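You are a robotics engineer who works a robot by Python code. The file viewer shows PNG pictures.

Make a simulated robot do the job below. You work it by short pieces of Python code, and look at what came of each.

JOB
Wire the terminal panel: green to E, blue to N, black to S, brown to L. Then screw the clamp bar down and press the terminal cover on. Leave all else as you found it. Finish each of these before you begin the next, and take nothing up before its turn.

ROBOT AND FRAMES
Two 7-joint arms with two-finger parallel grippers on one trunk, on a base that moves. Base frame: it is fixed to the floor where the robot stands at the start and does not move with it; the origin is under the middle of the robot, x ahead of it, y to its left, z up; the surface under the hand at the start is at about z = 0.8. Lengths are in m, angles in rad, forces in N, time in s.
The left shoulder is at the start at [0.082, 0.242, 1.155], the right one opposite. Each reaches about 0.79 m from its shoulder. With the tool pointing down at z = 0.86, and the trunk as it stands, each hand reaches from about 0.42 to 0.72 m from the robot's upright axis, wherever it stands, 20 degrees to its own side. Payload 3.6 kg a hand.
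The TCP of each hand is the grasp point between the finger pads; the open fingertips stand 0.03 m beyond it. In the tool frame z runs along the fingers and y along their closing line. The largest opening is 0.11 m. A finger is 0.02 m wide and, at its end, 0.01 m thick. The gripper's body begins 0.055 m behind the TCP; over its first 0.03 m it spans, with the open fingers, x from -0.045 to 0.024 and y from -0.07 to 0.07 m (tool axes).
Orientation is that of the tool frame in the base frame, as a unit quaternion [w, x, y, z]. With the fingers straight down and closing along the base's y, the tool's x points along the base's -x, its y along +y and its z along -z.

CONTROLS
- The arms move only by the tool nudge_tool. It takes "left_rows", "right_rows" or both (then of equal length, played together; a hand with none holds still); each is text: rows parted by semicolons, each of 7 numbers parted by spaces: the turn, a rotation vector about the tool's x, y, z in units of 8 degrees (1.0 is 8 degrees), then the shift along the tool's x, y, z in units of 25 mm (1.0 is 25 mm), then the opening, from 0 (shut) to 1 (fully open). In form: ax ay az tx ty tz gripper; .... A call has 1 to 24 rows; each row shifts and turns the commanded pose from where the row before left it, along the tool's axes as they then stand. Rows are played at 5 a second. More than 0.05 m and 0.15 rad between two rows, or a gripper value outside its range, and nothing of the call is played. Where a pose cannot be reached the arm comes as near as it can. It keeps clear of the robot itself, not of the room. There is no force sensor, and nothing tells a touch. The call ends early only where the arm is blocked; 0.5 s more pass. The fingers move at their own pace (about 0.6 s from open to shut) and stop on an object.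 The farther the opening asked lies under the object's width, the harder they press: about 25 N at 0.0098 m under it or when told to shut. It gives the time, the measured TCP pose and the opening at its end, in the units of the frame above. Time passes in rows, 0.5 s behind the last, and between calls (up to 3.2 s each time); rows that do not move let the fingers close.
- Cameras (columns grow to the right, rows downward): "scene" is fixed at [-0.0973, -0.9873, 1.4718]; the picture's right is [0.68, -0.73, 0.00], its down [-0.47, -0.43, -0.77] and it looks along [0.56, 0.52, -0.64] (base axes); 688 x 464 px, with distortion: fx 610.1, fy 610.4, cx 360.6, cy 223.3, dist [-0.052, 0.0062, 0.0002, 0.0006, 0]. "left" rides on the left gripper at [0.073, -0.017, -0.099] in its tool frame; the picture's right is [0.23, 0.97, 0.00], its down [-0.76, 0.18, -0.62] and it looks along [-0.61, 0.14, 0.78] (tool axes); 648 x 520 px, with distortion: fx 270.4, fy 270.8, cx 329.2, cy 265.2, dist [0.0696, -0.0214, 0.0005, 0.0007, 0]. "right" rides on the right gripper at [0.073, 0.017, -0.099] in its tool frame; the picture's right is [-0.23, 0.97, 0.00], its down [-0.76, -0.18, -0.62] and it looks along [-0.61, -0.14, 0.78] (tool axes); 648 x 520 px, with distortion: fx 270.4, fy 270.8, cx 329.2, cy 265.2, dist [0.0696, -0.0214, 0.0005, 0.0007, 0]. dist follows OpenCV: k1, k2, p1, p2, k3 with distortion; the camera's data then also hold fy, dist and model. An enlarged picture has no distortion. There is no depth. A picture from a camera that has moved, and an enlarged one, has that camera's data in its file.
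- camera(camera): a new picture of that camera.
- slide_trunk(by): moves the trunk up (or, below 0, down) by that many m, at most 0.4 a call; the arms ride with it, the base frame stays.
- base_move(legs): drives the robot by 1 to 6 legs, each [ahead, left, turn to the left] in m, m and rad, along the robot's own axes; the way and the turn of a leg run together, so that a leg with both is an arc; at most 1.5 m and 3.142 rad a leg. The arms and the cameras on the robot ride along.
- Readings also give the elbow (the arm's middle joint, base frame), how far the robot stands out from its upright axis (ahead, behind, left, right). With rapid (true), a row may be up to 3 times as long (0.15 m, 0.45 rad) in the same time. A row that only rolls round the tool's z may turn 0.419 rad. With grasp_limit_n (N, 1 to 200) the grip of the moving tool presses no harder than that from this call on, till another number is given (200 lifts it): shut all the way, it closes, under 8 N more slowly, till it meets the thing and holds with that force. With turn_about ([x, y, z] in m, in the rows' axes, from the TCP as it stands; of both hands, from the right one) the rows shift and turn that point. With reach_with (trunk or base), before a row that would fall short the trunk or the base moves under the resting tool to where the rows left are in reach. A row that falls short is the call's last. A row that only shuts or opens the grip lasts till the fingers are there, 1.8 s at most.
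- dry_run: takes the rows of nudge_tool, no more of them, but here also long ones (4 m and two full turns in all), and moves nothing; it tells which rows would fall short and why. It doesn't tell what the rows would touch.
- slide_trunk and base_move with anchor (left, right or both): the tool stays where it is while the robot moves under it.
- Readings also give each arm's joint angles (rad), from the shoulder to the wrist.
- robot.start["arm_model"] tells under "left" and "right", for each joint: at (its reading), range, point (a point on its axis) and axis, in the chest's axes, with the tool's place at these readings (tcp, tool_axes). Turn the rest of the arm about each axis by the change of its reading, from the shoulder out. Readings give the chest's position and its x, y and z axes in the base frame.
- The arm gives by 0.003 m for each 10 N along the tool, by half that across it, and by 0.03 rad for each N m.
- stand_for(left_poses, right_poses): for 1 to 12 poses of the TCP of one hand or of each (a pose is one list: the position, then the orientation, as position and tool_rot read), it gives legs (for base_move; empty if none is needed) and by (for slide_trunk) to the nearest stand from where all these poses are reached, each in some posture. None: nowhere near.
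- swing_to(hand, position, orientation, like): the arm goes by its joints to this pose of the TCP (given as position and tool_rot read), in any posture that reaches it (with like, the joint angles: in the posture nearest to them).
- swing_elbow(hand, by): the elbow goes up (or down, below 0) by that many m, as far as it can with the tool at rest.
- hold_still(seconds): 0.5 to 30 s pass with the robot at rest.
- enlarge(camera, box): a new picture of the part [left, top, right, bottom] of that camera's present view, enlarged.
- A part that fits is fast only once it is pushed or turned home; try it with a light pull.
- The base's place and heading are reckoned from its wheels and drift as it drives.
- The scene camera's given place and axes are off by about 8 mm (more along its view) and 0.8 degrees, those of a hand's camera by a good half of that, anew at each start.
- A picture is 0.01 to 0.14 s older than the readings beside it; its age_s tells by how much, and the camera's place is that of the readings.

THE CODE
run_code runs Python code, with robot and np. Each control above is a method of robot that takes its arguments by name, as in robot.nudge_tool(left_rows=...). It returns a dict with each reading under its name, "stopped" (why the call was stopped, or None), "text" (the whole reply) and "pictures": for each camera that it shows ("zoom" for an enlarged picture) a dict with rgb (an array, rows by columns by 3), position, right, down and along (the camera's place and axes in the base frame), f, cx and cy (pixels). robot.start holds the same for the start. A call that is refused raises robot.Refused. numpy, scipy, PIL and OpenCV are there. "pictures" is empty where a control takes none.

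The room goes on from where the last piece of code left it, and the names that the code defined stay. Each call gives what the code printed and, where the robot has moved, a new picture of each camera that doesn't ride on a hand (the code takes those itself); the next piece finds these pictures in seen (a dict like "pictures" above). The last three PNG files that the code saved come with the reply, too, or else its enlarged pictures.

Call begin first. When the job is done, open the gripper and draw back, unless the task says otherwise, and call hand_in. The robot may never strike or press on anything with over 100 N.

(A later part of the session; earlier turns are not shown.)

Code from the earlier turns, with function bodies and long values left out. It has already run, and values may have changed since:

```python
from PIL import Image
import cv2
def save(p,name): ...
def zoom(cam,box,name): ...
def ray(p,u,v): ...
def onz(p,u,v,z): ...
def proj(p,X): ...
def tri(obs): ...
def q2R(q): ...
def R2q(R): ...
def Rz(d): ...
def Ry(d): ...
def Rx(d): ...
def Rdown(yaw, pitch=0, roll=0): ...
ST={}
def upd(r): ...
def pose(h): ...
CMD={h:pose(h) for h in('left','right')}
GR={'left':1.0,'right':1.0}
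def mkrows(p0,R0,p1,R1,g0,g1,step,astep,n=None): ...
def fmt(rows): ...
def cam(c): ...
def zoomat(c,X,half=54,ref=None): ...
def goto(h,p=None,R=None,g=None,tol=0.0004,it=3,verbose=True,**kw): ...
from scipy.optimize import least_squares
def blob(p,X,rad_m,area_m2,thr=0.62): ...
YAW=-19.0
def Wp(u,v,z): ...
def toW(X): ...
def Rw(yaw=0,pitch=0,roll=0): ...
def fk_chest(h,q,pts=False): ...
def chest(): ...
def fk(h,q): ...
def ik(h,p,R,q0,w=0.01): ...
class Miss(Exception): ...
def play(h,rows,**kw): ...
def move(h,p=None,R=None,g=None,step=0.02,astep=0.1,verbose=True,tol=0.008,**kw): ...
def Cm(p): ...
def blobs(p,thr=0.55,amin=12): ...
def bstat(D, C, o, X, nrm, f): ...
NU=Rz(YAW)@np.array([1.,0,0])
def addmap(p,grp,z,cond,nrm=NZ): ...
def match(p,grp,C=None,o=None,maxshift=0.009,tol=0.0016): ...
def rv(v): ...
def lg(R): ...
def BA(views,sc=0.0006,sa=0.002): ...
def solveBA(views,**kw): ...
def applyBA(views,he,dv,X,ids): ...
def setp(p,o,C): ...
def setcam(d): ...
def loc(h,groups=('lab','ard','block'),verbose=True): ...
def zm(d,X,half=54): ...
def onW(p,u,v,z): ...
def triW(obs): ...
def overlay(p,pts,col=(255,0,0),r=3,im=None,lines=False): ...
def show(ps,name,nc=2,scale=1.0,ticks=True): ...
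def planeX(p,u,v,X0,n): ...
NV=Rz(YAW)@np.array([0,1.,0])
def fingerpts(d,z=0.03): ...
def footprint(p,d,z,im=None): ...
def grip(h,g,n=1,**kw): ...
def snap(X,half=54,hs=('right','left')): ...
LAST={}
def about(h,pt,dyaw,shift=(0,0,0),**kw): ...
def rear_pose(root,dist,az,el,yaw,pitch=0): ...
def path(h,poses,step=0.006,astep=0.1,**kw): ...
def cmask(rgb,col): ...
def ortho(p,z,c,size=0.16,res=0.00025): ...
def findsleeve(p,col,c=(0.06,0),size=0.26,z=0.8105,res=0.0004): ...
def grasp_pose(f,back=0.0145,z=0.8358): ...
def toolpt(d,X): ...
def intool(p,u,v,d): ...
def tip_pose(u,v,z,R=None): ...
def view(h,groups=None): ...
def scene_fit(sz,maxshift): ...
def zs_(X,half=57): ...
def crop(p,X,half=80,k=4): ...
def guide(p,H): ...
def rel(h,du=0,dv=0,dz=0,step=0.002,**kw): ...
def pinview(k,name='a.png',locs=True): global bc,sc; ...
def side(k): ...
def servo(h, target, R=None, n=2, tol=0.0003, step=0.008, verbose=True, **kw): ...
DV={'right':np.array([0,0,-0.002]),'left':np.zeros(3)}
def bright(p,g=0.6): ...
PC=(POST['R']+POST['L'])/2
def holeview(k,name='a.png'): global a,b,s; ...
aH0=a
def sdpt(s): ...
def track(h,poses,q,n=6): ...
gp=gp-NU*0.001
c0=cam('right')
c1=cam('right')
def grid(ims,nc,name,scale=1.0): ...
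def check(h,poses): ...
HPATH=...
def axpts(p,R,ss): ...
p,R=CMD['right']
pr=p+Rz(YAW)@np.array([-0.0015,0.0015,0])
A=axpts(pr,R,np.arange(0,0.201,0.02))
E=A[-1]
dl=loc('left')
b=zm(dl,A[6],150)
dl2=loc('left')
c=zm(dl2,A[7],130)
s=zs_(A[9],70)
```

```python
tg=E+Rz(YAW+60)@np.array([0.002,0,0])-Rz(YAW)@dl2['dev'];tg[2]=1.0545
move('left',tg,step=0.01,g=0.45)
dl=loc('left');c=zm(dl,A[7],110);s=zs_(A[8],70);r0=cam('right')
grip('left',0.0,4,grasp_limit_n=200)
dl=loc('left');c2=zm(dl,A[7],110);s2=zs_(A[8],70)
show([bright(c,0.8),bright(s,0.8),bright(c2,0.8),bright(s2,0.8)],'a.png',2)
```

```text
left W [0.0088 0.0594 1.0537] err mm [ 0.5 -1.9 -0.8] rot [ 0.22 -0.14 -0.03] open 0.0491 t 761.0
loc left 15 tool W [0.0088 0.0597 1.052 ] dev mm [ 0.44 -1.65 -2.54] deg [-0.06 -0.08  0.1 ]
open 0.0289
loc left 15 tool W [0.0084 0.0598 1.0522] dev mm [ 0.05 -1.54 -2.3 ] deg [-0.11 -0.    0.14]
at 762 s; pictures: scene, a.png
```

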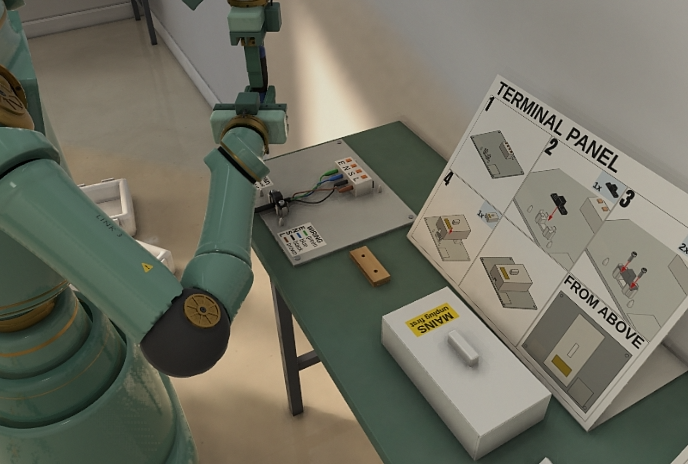

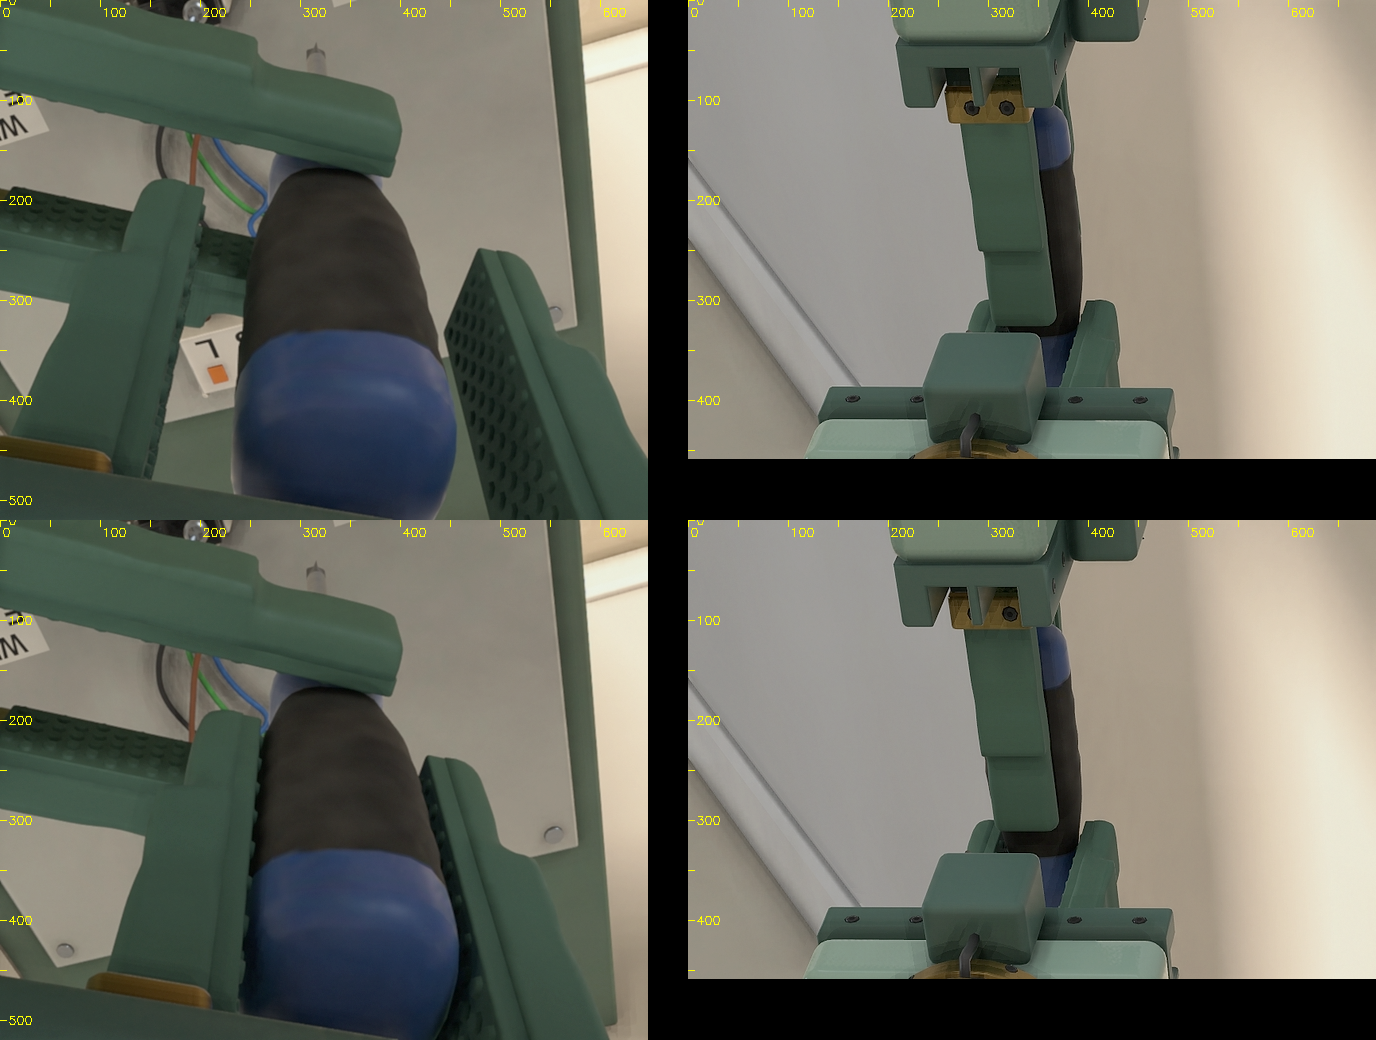

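```python
HAND_R=(CMD['right'][0].copy(),CMD['right'][1].copy());HAND_L=(CMD['left'][0].copy(),CMD['left'][1].copy())
grip('right',0.5,2)
p,R=CMD['right']
move('right',p-R[:,2]*0.075,step=0.015)
def viewpose(head,pitch,hd,z,c=None):
    c=PC if c is None else c
    a=np.radians(head);R=Rw(head,pitch)
    return Wp(c[0]-hd*np.cos(a),c[1]-hd*np.sin(a),z)-R[:,1]*0.012,R
VP=viewpose(52,45,0.10,0.885)
seq=[(Wp(-0.055,-0.075,0.95),Rw(58,65)),VP]
GR['right']=1.0
if check('right',seq): path('right',seq,step=0.015,astep=0.09)
print(ST['right_joint angles'],toW(ST['right_elbow']))
move('left',Wp(-0.003,-0.002,1.028),Rw(0),step=0.012)
d=loc('right');dl=loc('left')
p,R=dl['tool'];T=p+R@np.array([0,0,0.173])
a=zm(d,T-[0,0,0.012],70);b=zm(dl,T,54)
show([d['raw'],dl['raw'],bright(a,0.75),bright(b,0.75)],'a.png',2)
```

```text
open 0.0554
right W [-0.0413 -0.0241  0.9994] err mm [-3.8  0.9 -0.6] rot [-0.11  0.01 -0.18] open 0.0554 t 764.5
3 every row is in reach
[1.567, 1.262, -1.932, 2.367, 0.888, -0.606, 0.714] [-0.2661 -0.4344  1.1199]
left W [-0.0029 -0.0045  1.0266] err mm [ 0.1 -2.5 -1.4] rot [-0.08 -0.24  0.24] open 0.0289 t 768.7
loc right 35 tool W [-0.0584 -0.0869  0.8864] dev mm [-2.77  0.99  1.45] deg [ 0.07  0.09 -0.2 ]
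loc left 31 tool W [-0.0032 -0.0036  1.0267] dev mm [-0.17 -1.61 -1.29] deg [-0.12 -0.07  0.2 ]
at 769 s; pictures: scene, a.png
```

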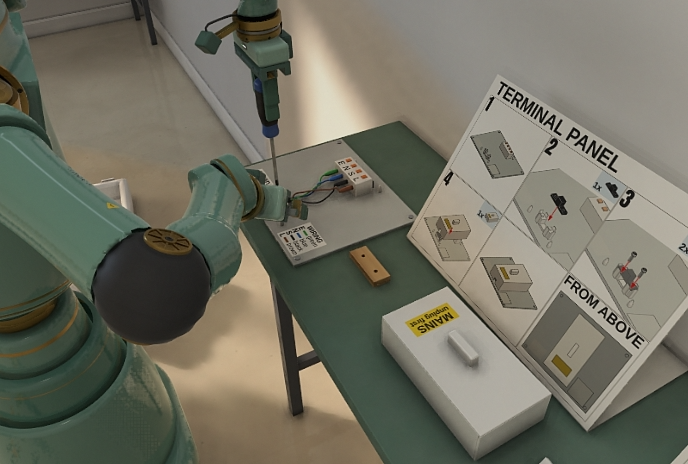

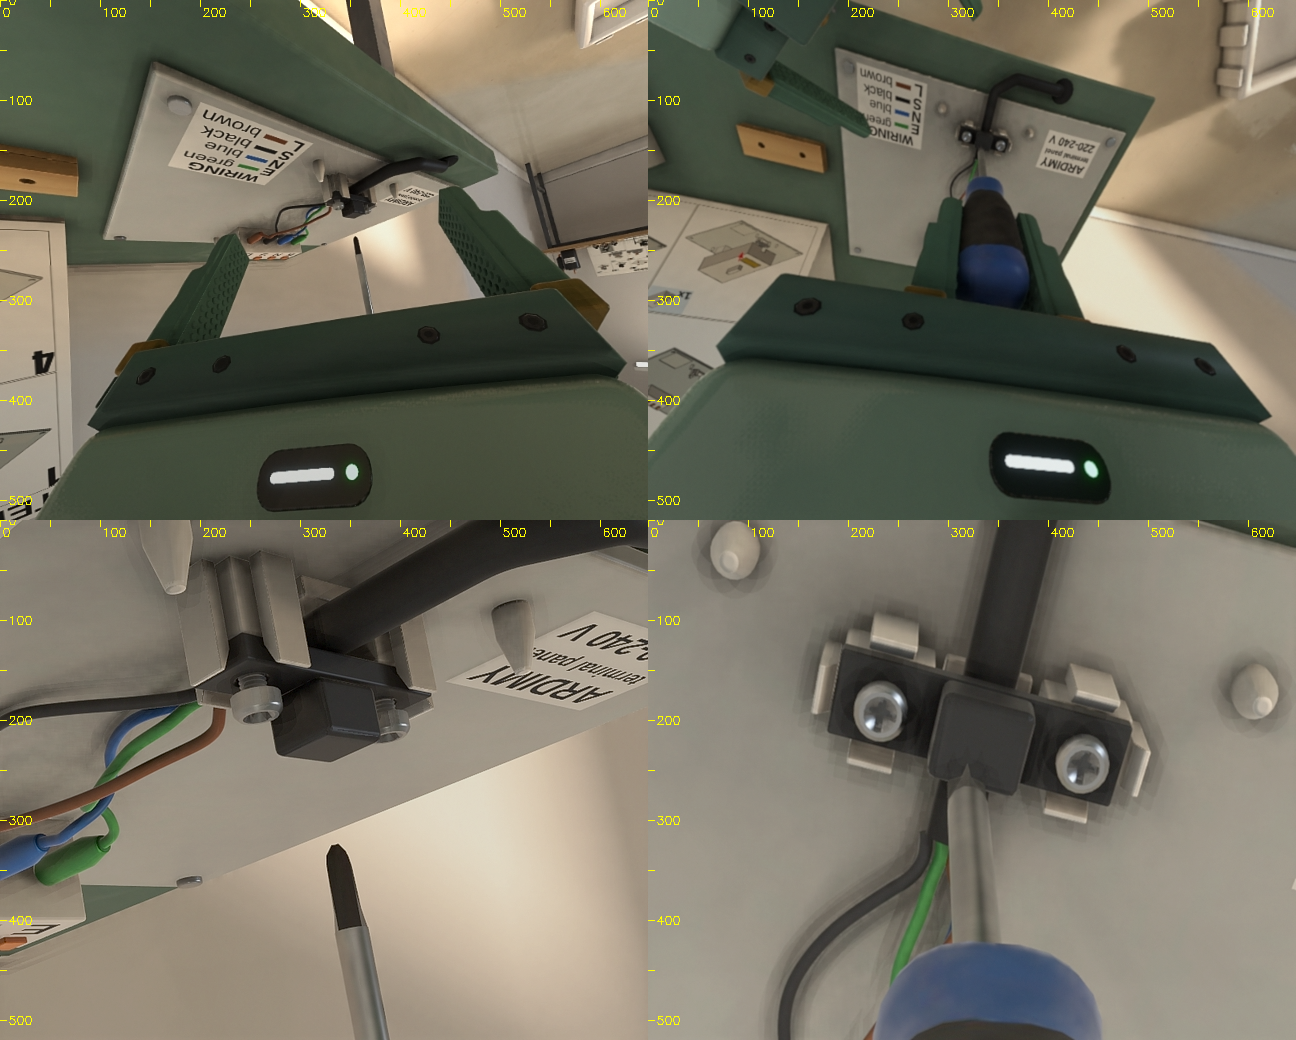

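```python
def tipdet(p,T):
    uv=proj(p,T);dn=proj(p,T+[0,0,0.01])-uv;s=np.linalg.norm(dn)/10;dn/=np.linalg.norm(dn)
    g=cv2.GaussianBlur(p['rgb'],(0,0),0.7).astype(float).mean(2);m=(g<60).astype(np.uint8)
    n,lab,st,ce=cv2.connectedComponentsWithStats(m);q=uv+dn*s*8
    i=min([i for i in range(1,n) if st[i,4]>20*s*s],key=lambda i:np.linalg.norm(ce[i]-q))
    P=np.argwhere(lab==i)[:,::-1].astype(float);t=(P-uv)@dn;w=(P-uv)@np.array([dn[1],-dn[0]])
    sel=(t>t.min()+1.0*s)&(t<t.min()+7*s)
    return uv+dn*t.min()+np.array([dn[1],-dn[0]])*w[sel].mean()
TO=[];ims=[]
for yaw in(45,-45,-135,-225):
    if not check('left',[(CMD['left'][0],Rw(yaw))]): break
    move('left',None,Rw(yaw),astep=0.14)
    d=loc('right',verbose=False);dl=loc('left');p,R=dl['tool'];T=p+R@np.array([0,0,0.173])
    a=zm(d,T,54);uv=tipdet(a,T);TO.append((a,uv,dl['tool'],zm(dl,T,54)));print(ST['left_joint angles'])
    im=bright(a,0.6);cv2.circle(im,(int(uv[0]),int(uv[1])),2,(255,0,0),-1);ims.append(cv2.resize(im[180:420,230:430],None,fx=2,fy=2))
def f(x): return np.concatenate([proj(a,p+R@x)-uv for a,uv,(p,R),_ in TO])
s=least_squares(f,[0,0,0.173],x_scale=0.001);DT=s.x;print(DT,s.fun)
for a,uv,(p,R),b in TO:
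    X=p+R@DT;c=crop(b,X,60,4);ims.append(overlay(c,[X],r=2,im=bright(c,0.7)))
show(ims,'a.png',4)
```

```text
2 every row is in reach
left W [-0.0037 -0.0031  1.0267] err mm [-0.7 -1.1 -1.3] rot [ 0.06 -0.1  -0.12] open 0.029 t 770.2
loc left 26 tool W [-0.0029 -0.0031  1.0266] dev mm [ 0.05 -1.14 -1.44] deg [ 0.12  0.06 -0.25]
[2.117, -0.141, -1.845, 1.281, 2.522, -1.658, 2.611]
4 every row is in reach
left W [-0.0035 -0.0053  1.0276] err mm [-0.5 -3.3 -0.4] rot [-0.25 -0.06 -0.01] open 0.0289 t 772.9
loc left 32 tool W [-0.0031 -0.0041  1.0267] dev mm [-0.1  -2.09 -1.31] deg [-0.24 -0.05 -0.02]
[1.878, -0.113, -1.531, 1.283, 2.347, -1.993, 1.274]
4 every row is in reach
left W [-0.0027 -0.0055  1.027 ] err mm [ 0.3 -3.5 -1. ] rot [-0.23 -0.28 -0.12] open 0.029 t 775.7
loc left 25 tool W [-0.0026 -0.004   1.0273] dev mm [ 0.42 -2.03 -0.7 ] deg [-0.22 -0.23 -0.11]
[1.641, -0.155, -1.227, 1.285, 2.269, -2.4, -0.061]
4 every row is in reach
left W [-0.0023 -0.0033  1.0266] err mm [ 0.7 -1.3 -1.4] rot [-0.2   0.16  0.15] open 0.029 t 778.5
loc left 31 tool W [-0.0035 -0.0034  1.0268] dev mm [-0.55 -1.41 -1.21] deg [-0.13  0.07  0.09]
[1.639, -0.157, -1.23, 1.279, 2.272, -2.398, -1.632]
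[-0.0001 -0.001   0.1726] [-0.2181 -0.169   0.786  -0.4937 -0.3576  0.0751  1.0086  0.3642]
at 778 s; pictures: scene, a.png
```

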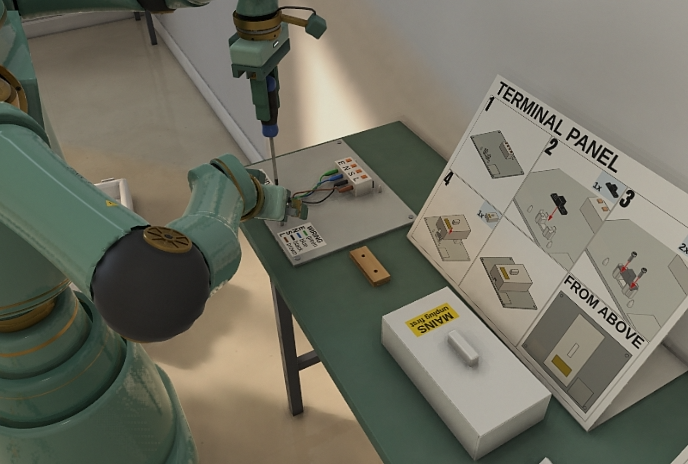

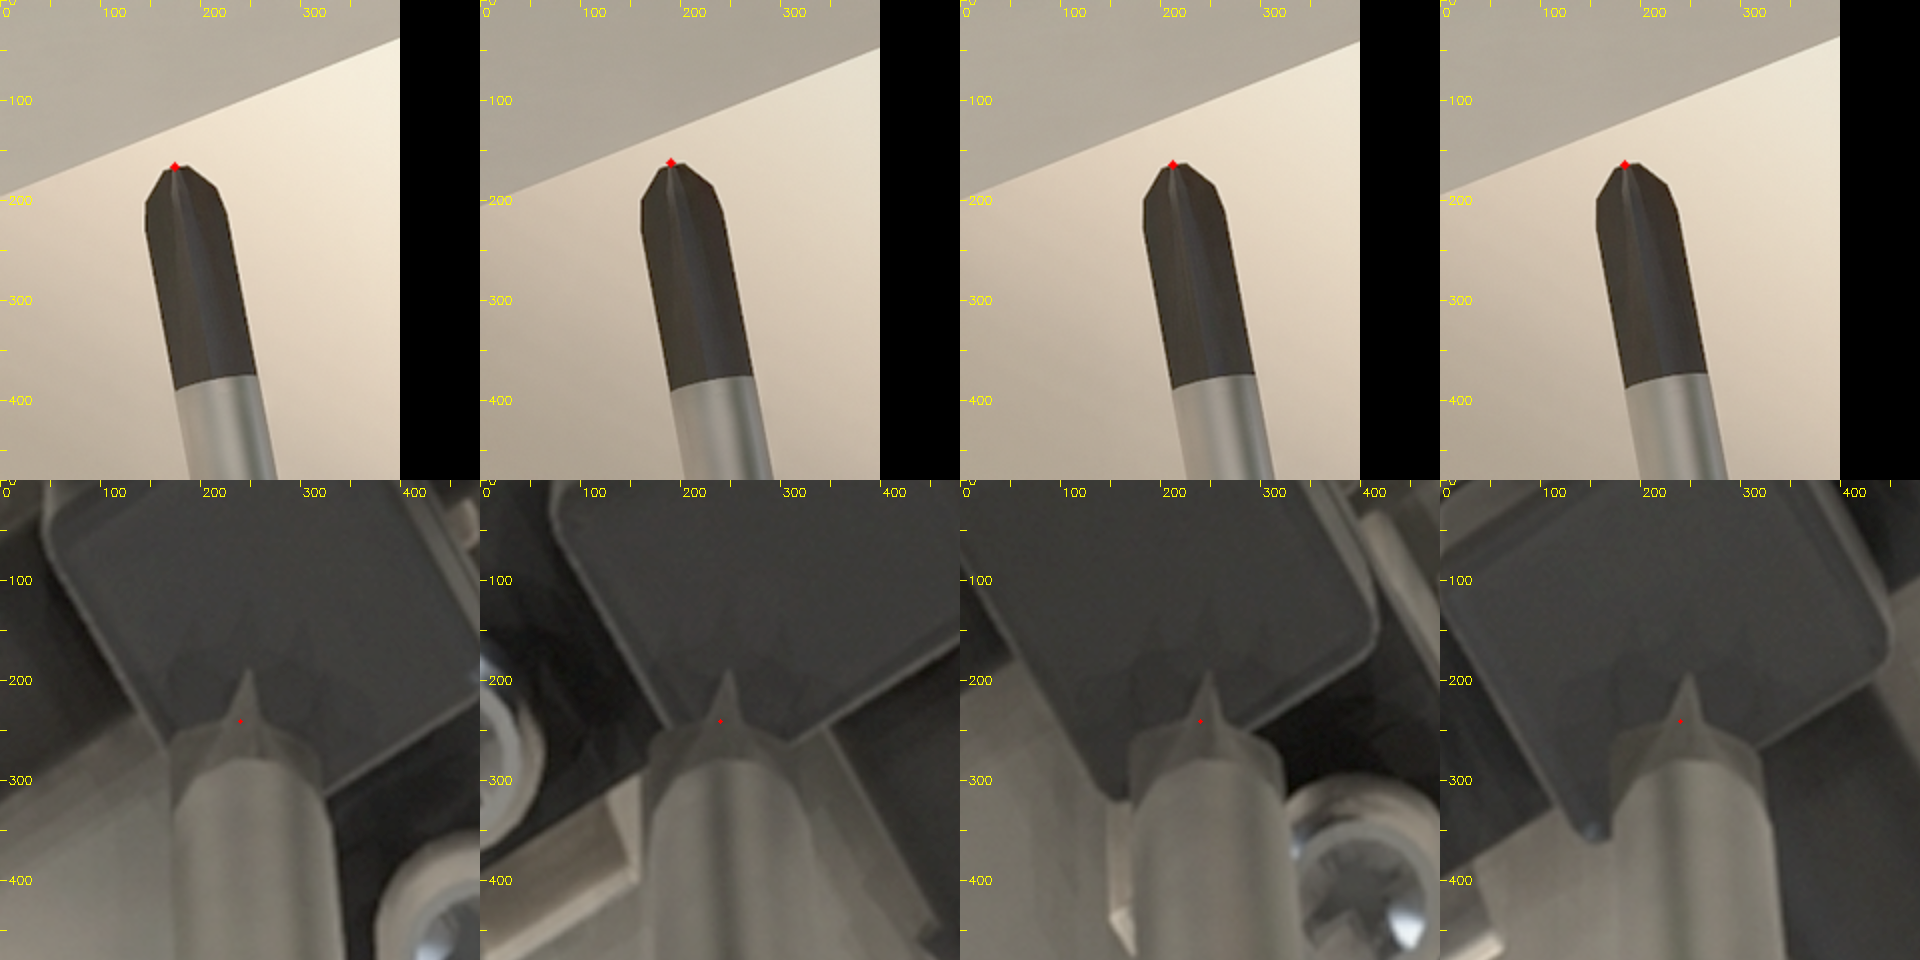

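```python
def ang(p,u1,u2,z):
    d=onW(p,*u2,z)-onW(p,*u1,z);return (np.degrees(np.arctan2(d[1],d[0]))+45)%90-45
print('R',ang(aH0,(103,281),(120,361),0.831),ang(aH0,(75,325),(148,311),0.831),'L',ang(aH0,(537,152),(545,241),0.831),ang(aH0,(499,202),(577,190),0.831))
HEAD={'R':np.array([-0.0034,-0.0196,0.8315]),'L':np.array([-0.0033,0.0161,0.8315])}
def bitpose(k,z,yaw):
    R=Rw(yaw);return Wp(HEAD[k][0],HEAD[k][1],z)-R@DT,R
def bitview(k,locl=True,verbose=True):
    d=loc('right',verbose=False);dl=loc('left',verbose=False);LAST['right']=d;LAST['left']=dl
    X=Wp(HEAD[k][0],HEAD[k][1],0.830);a=crop(zm(d,X,54),X,66,3);b=crop(zm(dl,X,54),X,50,4)
    p,R=dl['tool'];tip=toW(p+R@DT);e=np.degrees(lg(R@CMD['left'][1].T))@Rz(YAW)
    if verbose: print('tip',((tip-HEAD[k]*[1,1,0])*1000).round(2),'dev',(dl['dev']*1000).round(1),'rot',e.round(2),'open',ST['left_opening'],'n',len(dl['obs']))
    return a,b,tip,e
def ruler(a,k):
    return overlay(a,[Wp(HEAD[k][0],HEAD[k][1],0.8243+0.002*i) for i in range(8)],r=1,im=bright(a,0.6))
DV['left']=dl['dev'].copy()
move('left',None,Rw(-100),astep=0.14,verbose=False)
d=servo('left',*bitpose('R',0.845,-4),astep=0.14)
d=servo('left',*bitpose('R',0.834,-4),step=0.003,n=3)
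a,b,tip,e=bitview('R');show([ruler(a,'R'),bright(b,0.6)],'a.png')
```

```text
R -4.592104604892114 -4.5429161278620995 L -2.5110770461190626 -6.42024460365775
servo left 31 [-0.0029 -0.0167  1.0177] err [0.5  1.87 0.05] dev [ 0.5 -0.9 -1.6] deg [ 0.01 -0.09  0.04]
servo left 31 [-0.003  -0.0189  1.007 ] err [ 0.4  -0.33  0.39] dev [ 0.3 -1.3 -1.6] deg [ 0.07 -0.06 -0.06]
tip [  0.58  -0.14 834.38] dev [ 0.3 -1.3 -1.6] rot [ 0.07 -0.05 -0.06] open 0.029 n 31
at 788 s; pictures: scene, a.png
```

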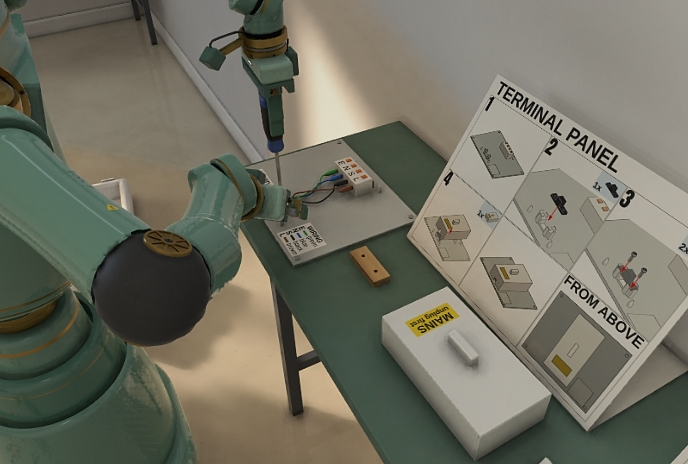

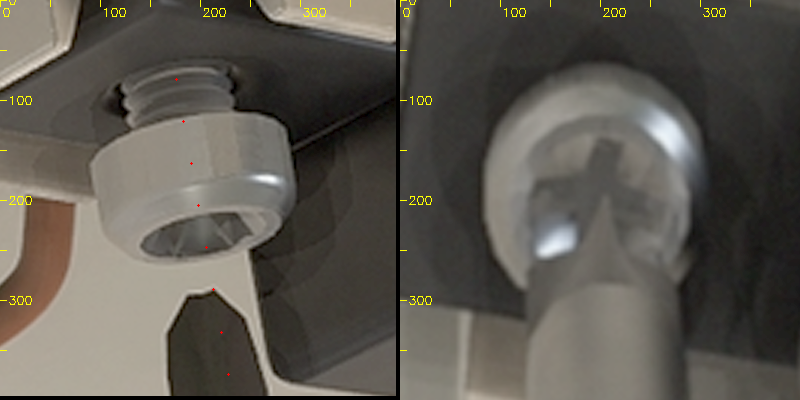

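```python
rel('left',-0.5,0.2,0,step=0.001)
ims=[]
for dz in(-3,-2,-2,-1.5):
    rel('left',0,0,dz,step=0.001);a,b,tip,e=bitview('R');ims+=[ruler(a,'R'),bright(b,0.6)]
    if LAST['left']['dev'][2]>0.001: break
show(ims,'a.png',4)
```

```text
tip [  0.28   0.21 831.66] dev [ 0.4 -1.1 -1.3] rot [ 0.06 -0.07 -0.  ] open 0.029 n 31
tip [ -0.18  -0.23 829.61] dev [ 0.1 -1.3 -1.3] rot [-0.05 -0.04 -0.04] open 0.029 n 31
tip [ -0.2   -0.35 828.68] dev [ 0.  -1.3 -0.3] rot [-0.07 -0.05 -0.05] open 0.029 n 31
tip [ -0.2   -0.35 828.65] dev [ 0.  -1.3  1.2] rot [-0.09 -0.05 -0.04] open 0.029 n 31
at 791 s; pictures: scene, a.png
```

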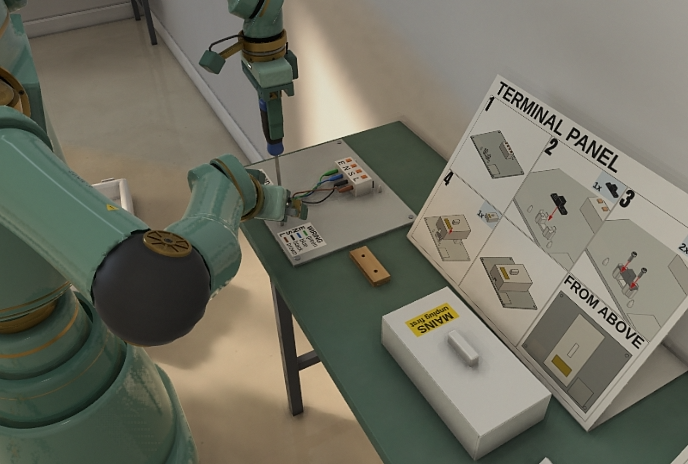

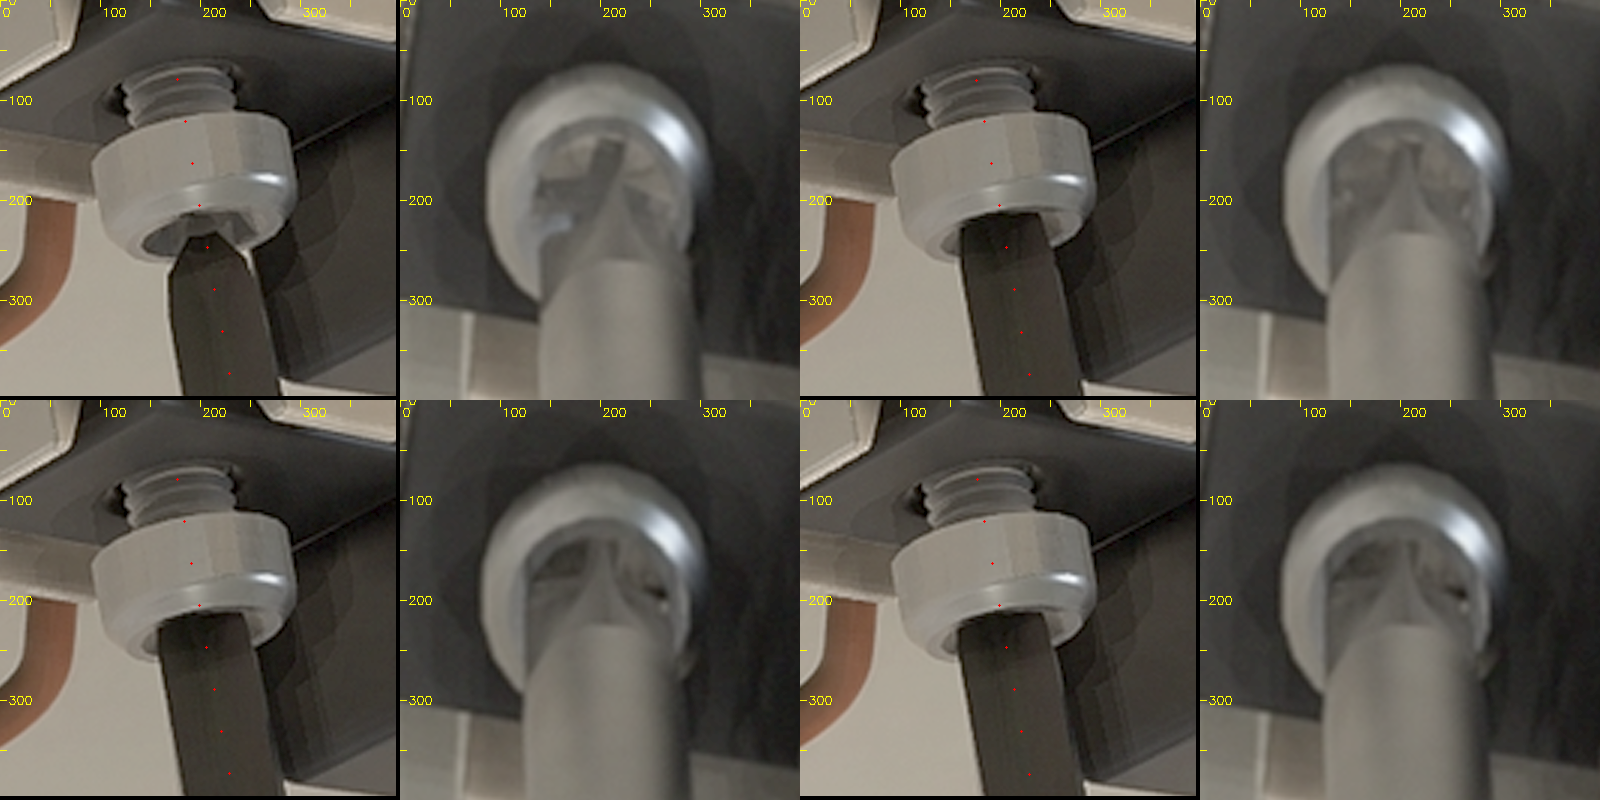

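```python
YAWL=-4.0
def turn(dyaw,dz=0.0,rate=7.5):
    global YAWL
    p,R=CMD['left'];tip=p+R@DT;n=max(1,int(np.ceil(abs(dyaw)/rate)));rows=[];pa,Ra=p,R
    for i in range(1,n+1):
        Rb=Rw(YAWL+dyaw*i/n);pb=tip+[0,0,dz/1000*i/n]-Rb@DT
        rows+=mkrows(pa,Ra,pb,Rb,GR['left'],GR['left'],0.03,0.149,n=1);pa,Ra=pb,Rb
    CMD['left']=(pa,Ra);YAWL+=dyaw;return play('left',rows)
ims=[]
for i in range(3):
    turn(-90,-0.2);a,b,tip,e=bitview('R');ims+=[ruler(a,'R'),bright(b,0.6)]
    if abs(e[2])>0.8 or ST['left_opening']>0.030: break
print(ST['left_joint angles'])
show(ims,'a.png',4)
```

```text
tip [ -0.22  -0.03 828.58] dev [-0.7 -1.1  1.3] rot [-0.02 -0.28  0.01] open 0.029 n 8
tip [  0.12   0.18 828.21] dev [-0.2 -1.1  1.2] rot [ 0.02 -0.22  0.15] open 0.029 n 32
tip [  0.25  -0.38 827.91] dev [ 0.4 -1.   1.1] rot [-0.19 -0.06 -0.09] open 0.029 n 20
[1.571, -0.215, -1.201, 1.237, 2.18, -2.414, -2.496]
at 799 s; pictures: scene, a.png
```

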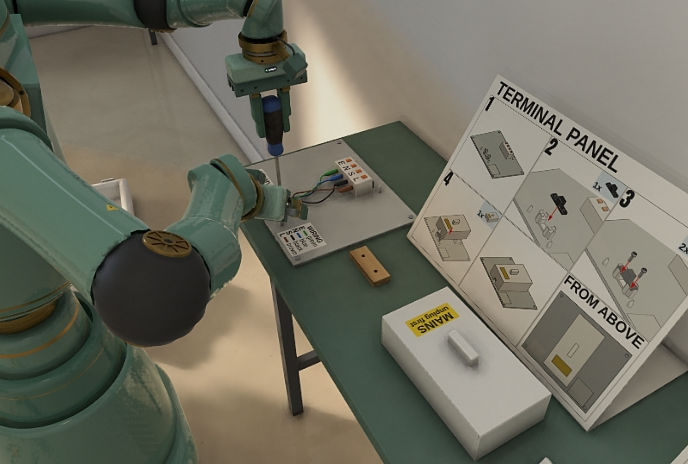

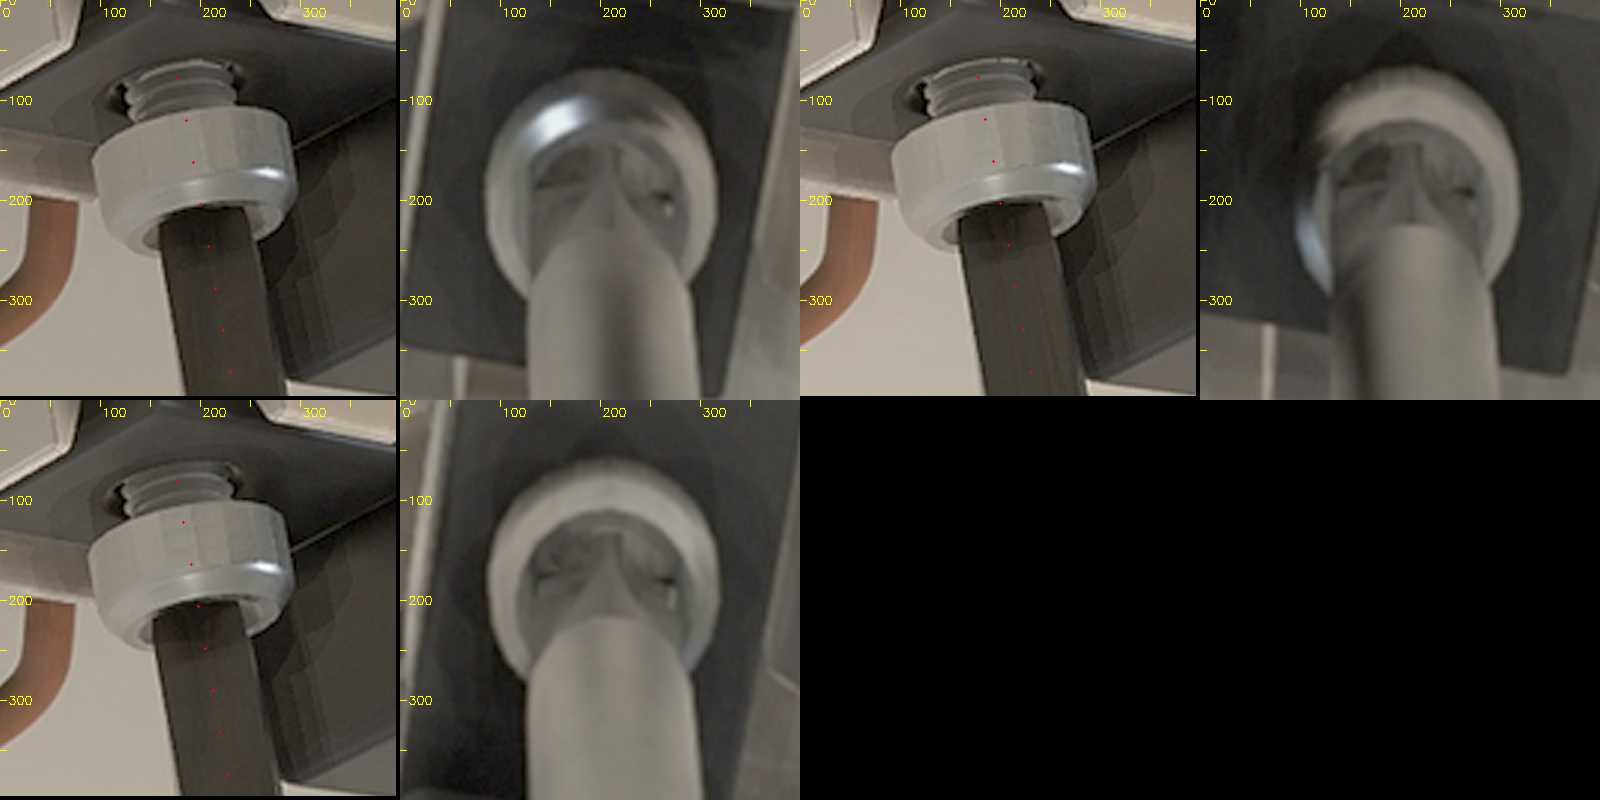

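```python
def reseat(k,zexp,back=270,press=2.6):
    # lift out, swing back, come down again
    rel('left',0,0,8.5,step=0.003)
    turn(back,0,rate=8.4)
    a,b,tip,e=bitview(k,verbose=False)
    err=(HEAD[k]-tip)*1000;rel('left',err[0],err[1],(zexp+0.0015-tip[2])*1000,step=0.002)
    a,b,tip,e=bitview(k,verbose=False)
    err=(HEAD[k]-tip)*1000;rel('left',np.clip(err[0],-.5,.5),np.clip(err[1],-.5,.5),(zexp-tip[2])*1000-press,step=0.001)
    a,b,tip,e=bitview(k)
    return a,b,tip,abs(tip[2]-zexp)<0.0007
ims=[];zt=tip[2]
for st in range(2):
    a,b,tip,ok=reseat('R',zt);ims+=[ruler(a,'R'),bright(b,0.6)]
    if not ok: print('not seated');break
    stop=False
    for i in range(3):
        turn(-90,-0.2);a,b,tip,e=bitview('R')
        if abs(e[2])>0.8 or ST['left_opening']>0.030: stop=True;break
    ims+=[ruler(a,'R'),bright(b,0.6)];zt=tip[2]
    if stop: break
show(ims,'a.png',4)
```

```text
tip [ -0.13  -0.27 828.11] dev [ 0.2 -1.9  1.1] rot [-0.09  0.11  0.06] open 0.029 n 31
tip [ -0.44   0.07 827.85] dev [-0.4 -1.5  1. ] rot [-0.09  0.01 -0.16] open 0.029 n 6
tip [  0.06   0.14 827.64] dev [-0.4 -1.1  1. ] rot [-0.22 -0.15 -0.05] open 0.029 n 32
tip [  0.26  -0.29 827.51] dev [-0.2 -1.4  1.1] rot [-0.23 -0.16 -0.05] open 0.029 n 21
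tip [ -0.2   -0.51 827.49] dev [-0.3 -2.2  1.8] rot [-0.11  0.17 -0.15] open 0.029 n 31
tip [ -0.5   -0.27 827.27] dev [-1.  -1.8  1.8] rot [-0.19  0.02  0.01] open 0.029 n 6
tip [ -0.19   0.15 827.04] dev [-0.7 -1.   1.7] rot [-0.32  0.01 -0.17] open 0.029 n 32
tip [  0.32  -0.11 826.76] dev [-0.5 -1.7  1.7] rot [-0.15 -0.07 -0.09] open 0.029 n 20
at 837 s; pictures: scene, a.png
```

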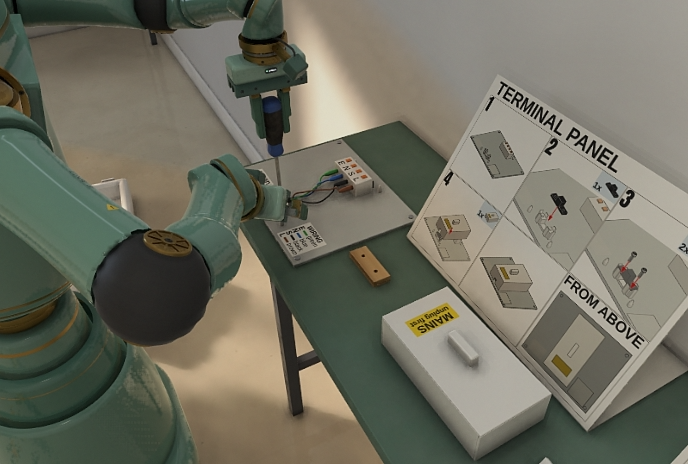

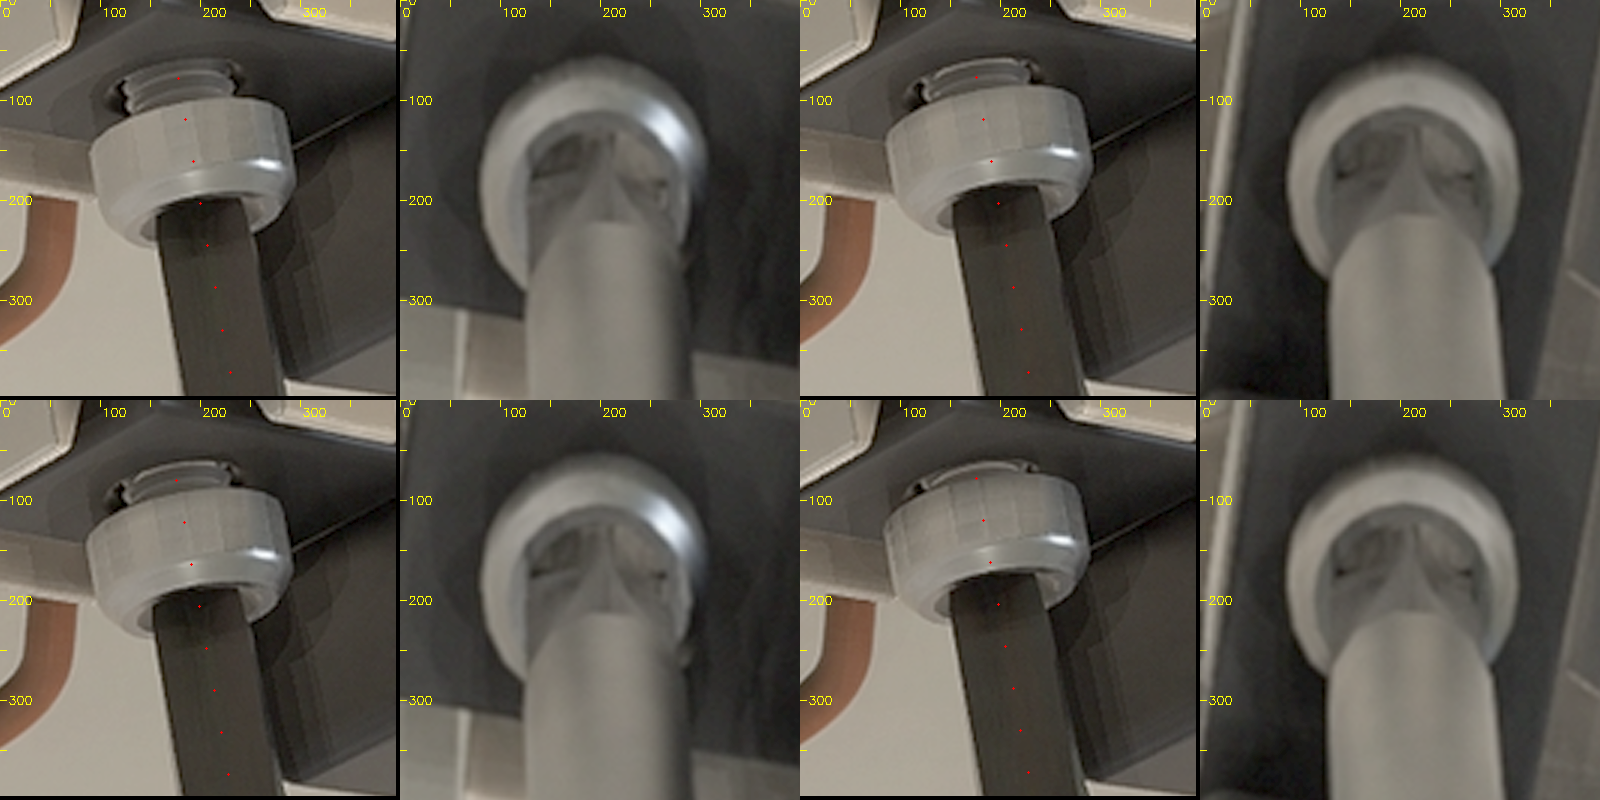

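```python
def stroke(k,steps,ims,lim=0.6,every=1):
    global zt
    for i,dy in enumerate(steps):
        turn(dy,dy/450,rate=6);a,b,tip,e=bitview(k);zt=tip[2]
        hit=e[2]>lim or ST['left_opening']>0.0297 or np.abs(e[:2]).max()>0.9
        if (i+1)%every==0 or hit: ims+=[ruler(a,k),bright(b,0.6)]
        if hit: print('resistance at yaw',YAWL);return True
    return False
ims=[]
a,b,tip,ok=reseat('R',zt)
if ok: hit=stroke('R',[-45]*6,ims,every=2)
show(ims,'a.png',4)
```

```text
tip [ -0.02  -0.64 826.87] dev [-0.4 -2.5  3.1] rot [-0.09 -0.13 -0.46] open 0.029 n 31
tip [ -0.38  -0.57 826.79] dev [ 0.  -2.2  3.1] rot [-0.16  0.14  0.05] open 0.029 n 31
tip [ -0.58  -0.23 826.71] dev [-0.2 -2.6  3.1] rot [ 0.05  0.11 -0.07] open 0.029 n 6
tip [ -0.51   0.14 826.59] dev [-1.  -2.4  3.1] rot [ 0.13 -0.16 -0.09] open 0.029 n 21
tip [ -0.2    0.32 826.47] dev [-0.1 -2.3  3. ] rot [ 0.15  0.04 -0.08] open 0.029 n 32
tip [  0.34  -0.02 826.47] dev [-1.4 -1.8  3.1] rot [-0.13 -0.6  -0.14] open 0.029 n 31
tip [  0.29  -0.42 826.24] dev [-1.  -2.4  3. ] rot [-0.07 -0.43  0.25] open 0.029 n 21
at 861 s; pictures: scene, a.png
```

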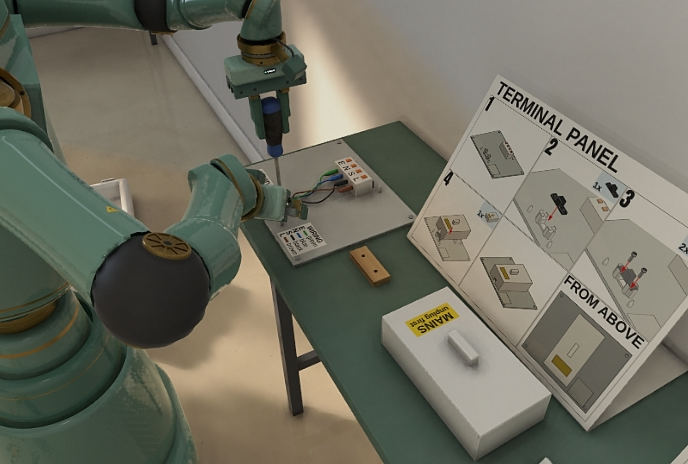

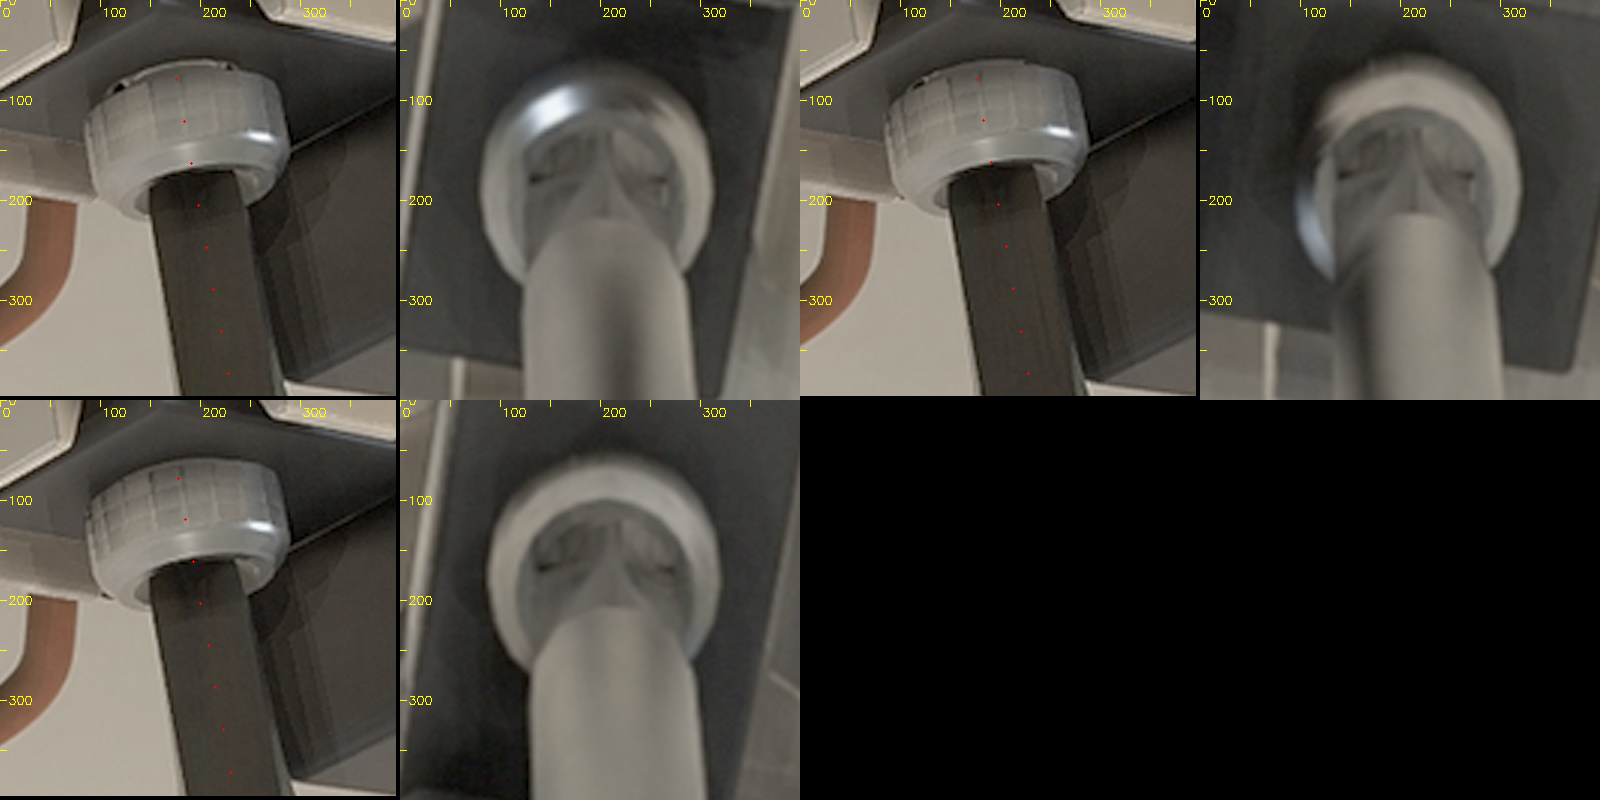

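```python
ims=[]
a,b,tip,ok=reseat('R',zt,press=3.0)
if ok: hit=stroke('R',[-22.5]*12,ims,every=3)
show(ims,'a.png',4)
```

```text
tip [ -0.32  -0.6  826.26] dev [-0.4 -2.6  4.4] rot [-0.   -0.16 -0.5 ] open 0.029 n 31
tip [ -0.46  -0.47 826.17] dev [-0.8 -2.5  4.4] rot [-0.01 -0.23 -0.02] open 0.029 n 32
tip [ -0.54  -0.33 826.15] dev [-0.7 -2.3  4.4] rot [-0.02 -0.18 -0.03] open 0.029 n 31
tip [ -0.61  -0.13 826.04] dev [-0.8 -1.8  4.3] rot [-0.12 -0.19 -0.06] open 0.029 n 19
tip [ -0.57   0.05 826.17] dev [-0.4 -2.4  4.5] rot [ 0.12 -0.06 -0.14] open 0.029 n 6
tip [ -0.43   0.18 826.09] dev [-0.3 -2.5  4.5] rot [ 0.21 -0.06 -0.1 ] open 0.029 n 10
tip [ -0.29   0.25 826.01] dev [-0.6 -2.2  4.4] rot [ 0.14 -0.23 -0.2 ] open 0.029 n 21
tip [ -0.15   0.29 825.91] dev [-0.9 -2.   4.4] rot [ 0.08 -0.38  0.04] open 0.029 n 32
tip [ -0.05   0.28 825.88] dev [-0.7 -1.9  4.4] rot [ 0.03 -0.34 -0.03] open 0.029 n 32
tip [  0.08   0.2  825.83] dev [-0.1 -2.   4.4] rot [ 0.06 -0.2  -0.25] open 0.029 n 31
tip [  0.27  -0.08 825.72] dev [-0.8 -2.2  4.3] rot [ 0.03 -0.49 -0.17] open 0.029 n 31
tip [  0.29  -0.23 825.79] dev [-0.6 -1.8  4.5] rot [-0.15 -0.4  -0.2 ] open 0.029 n 26
tip [  0.24  -0.28 825.73] dev [-0.8 -2.2  4.4] rot [-0.03 -0.48 -0.08] open 0.029 n 20
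at 885 s; pictures: scene, a.png
```

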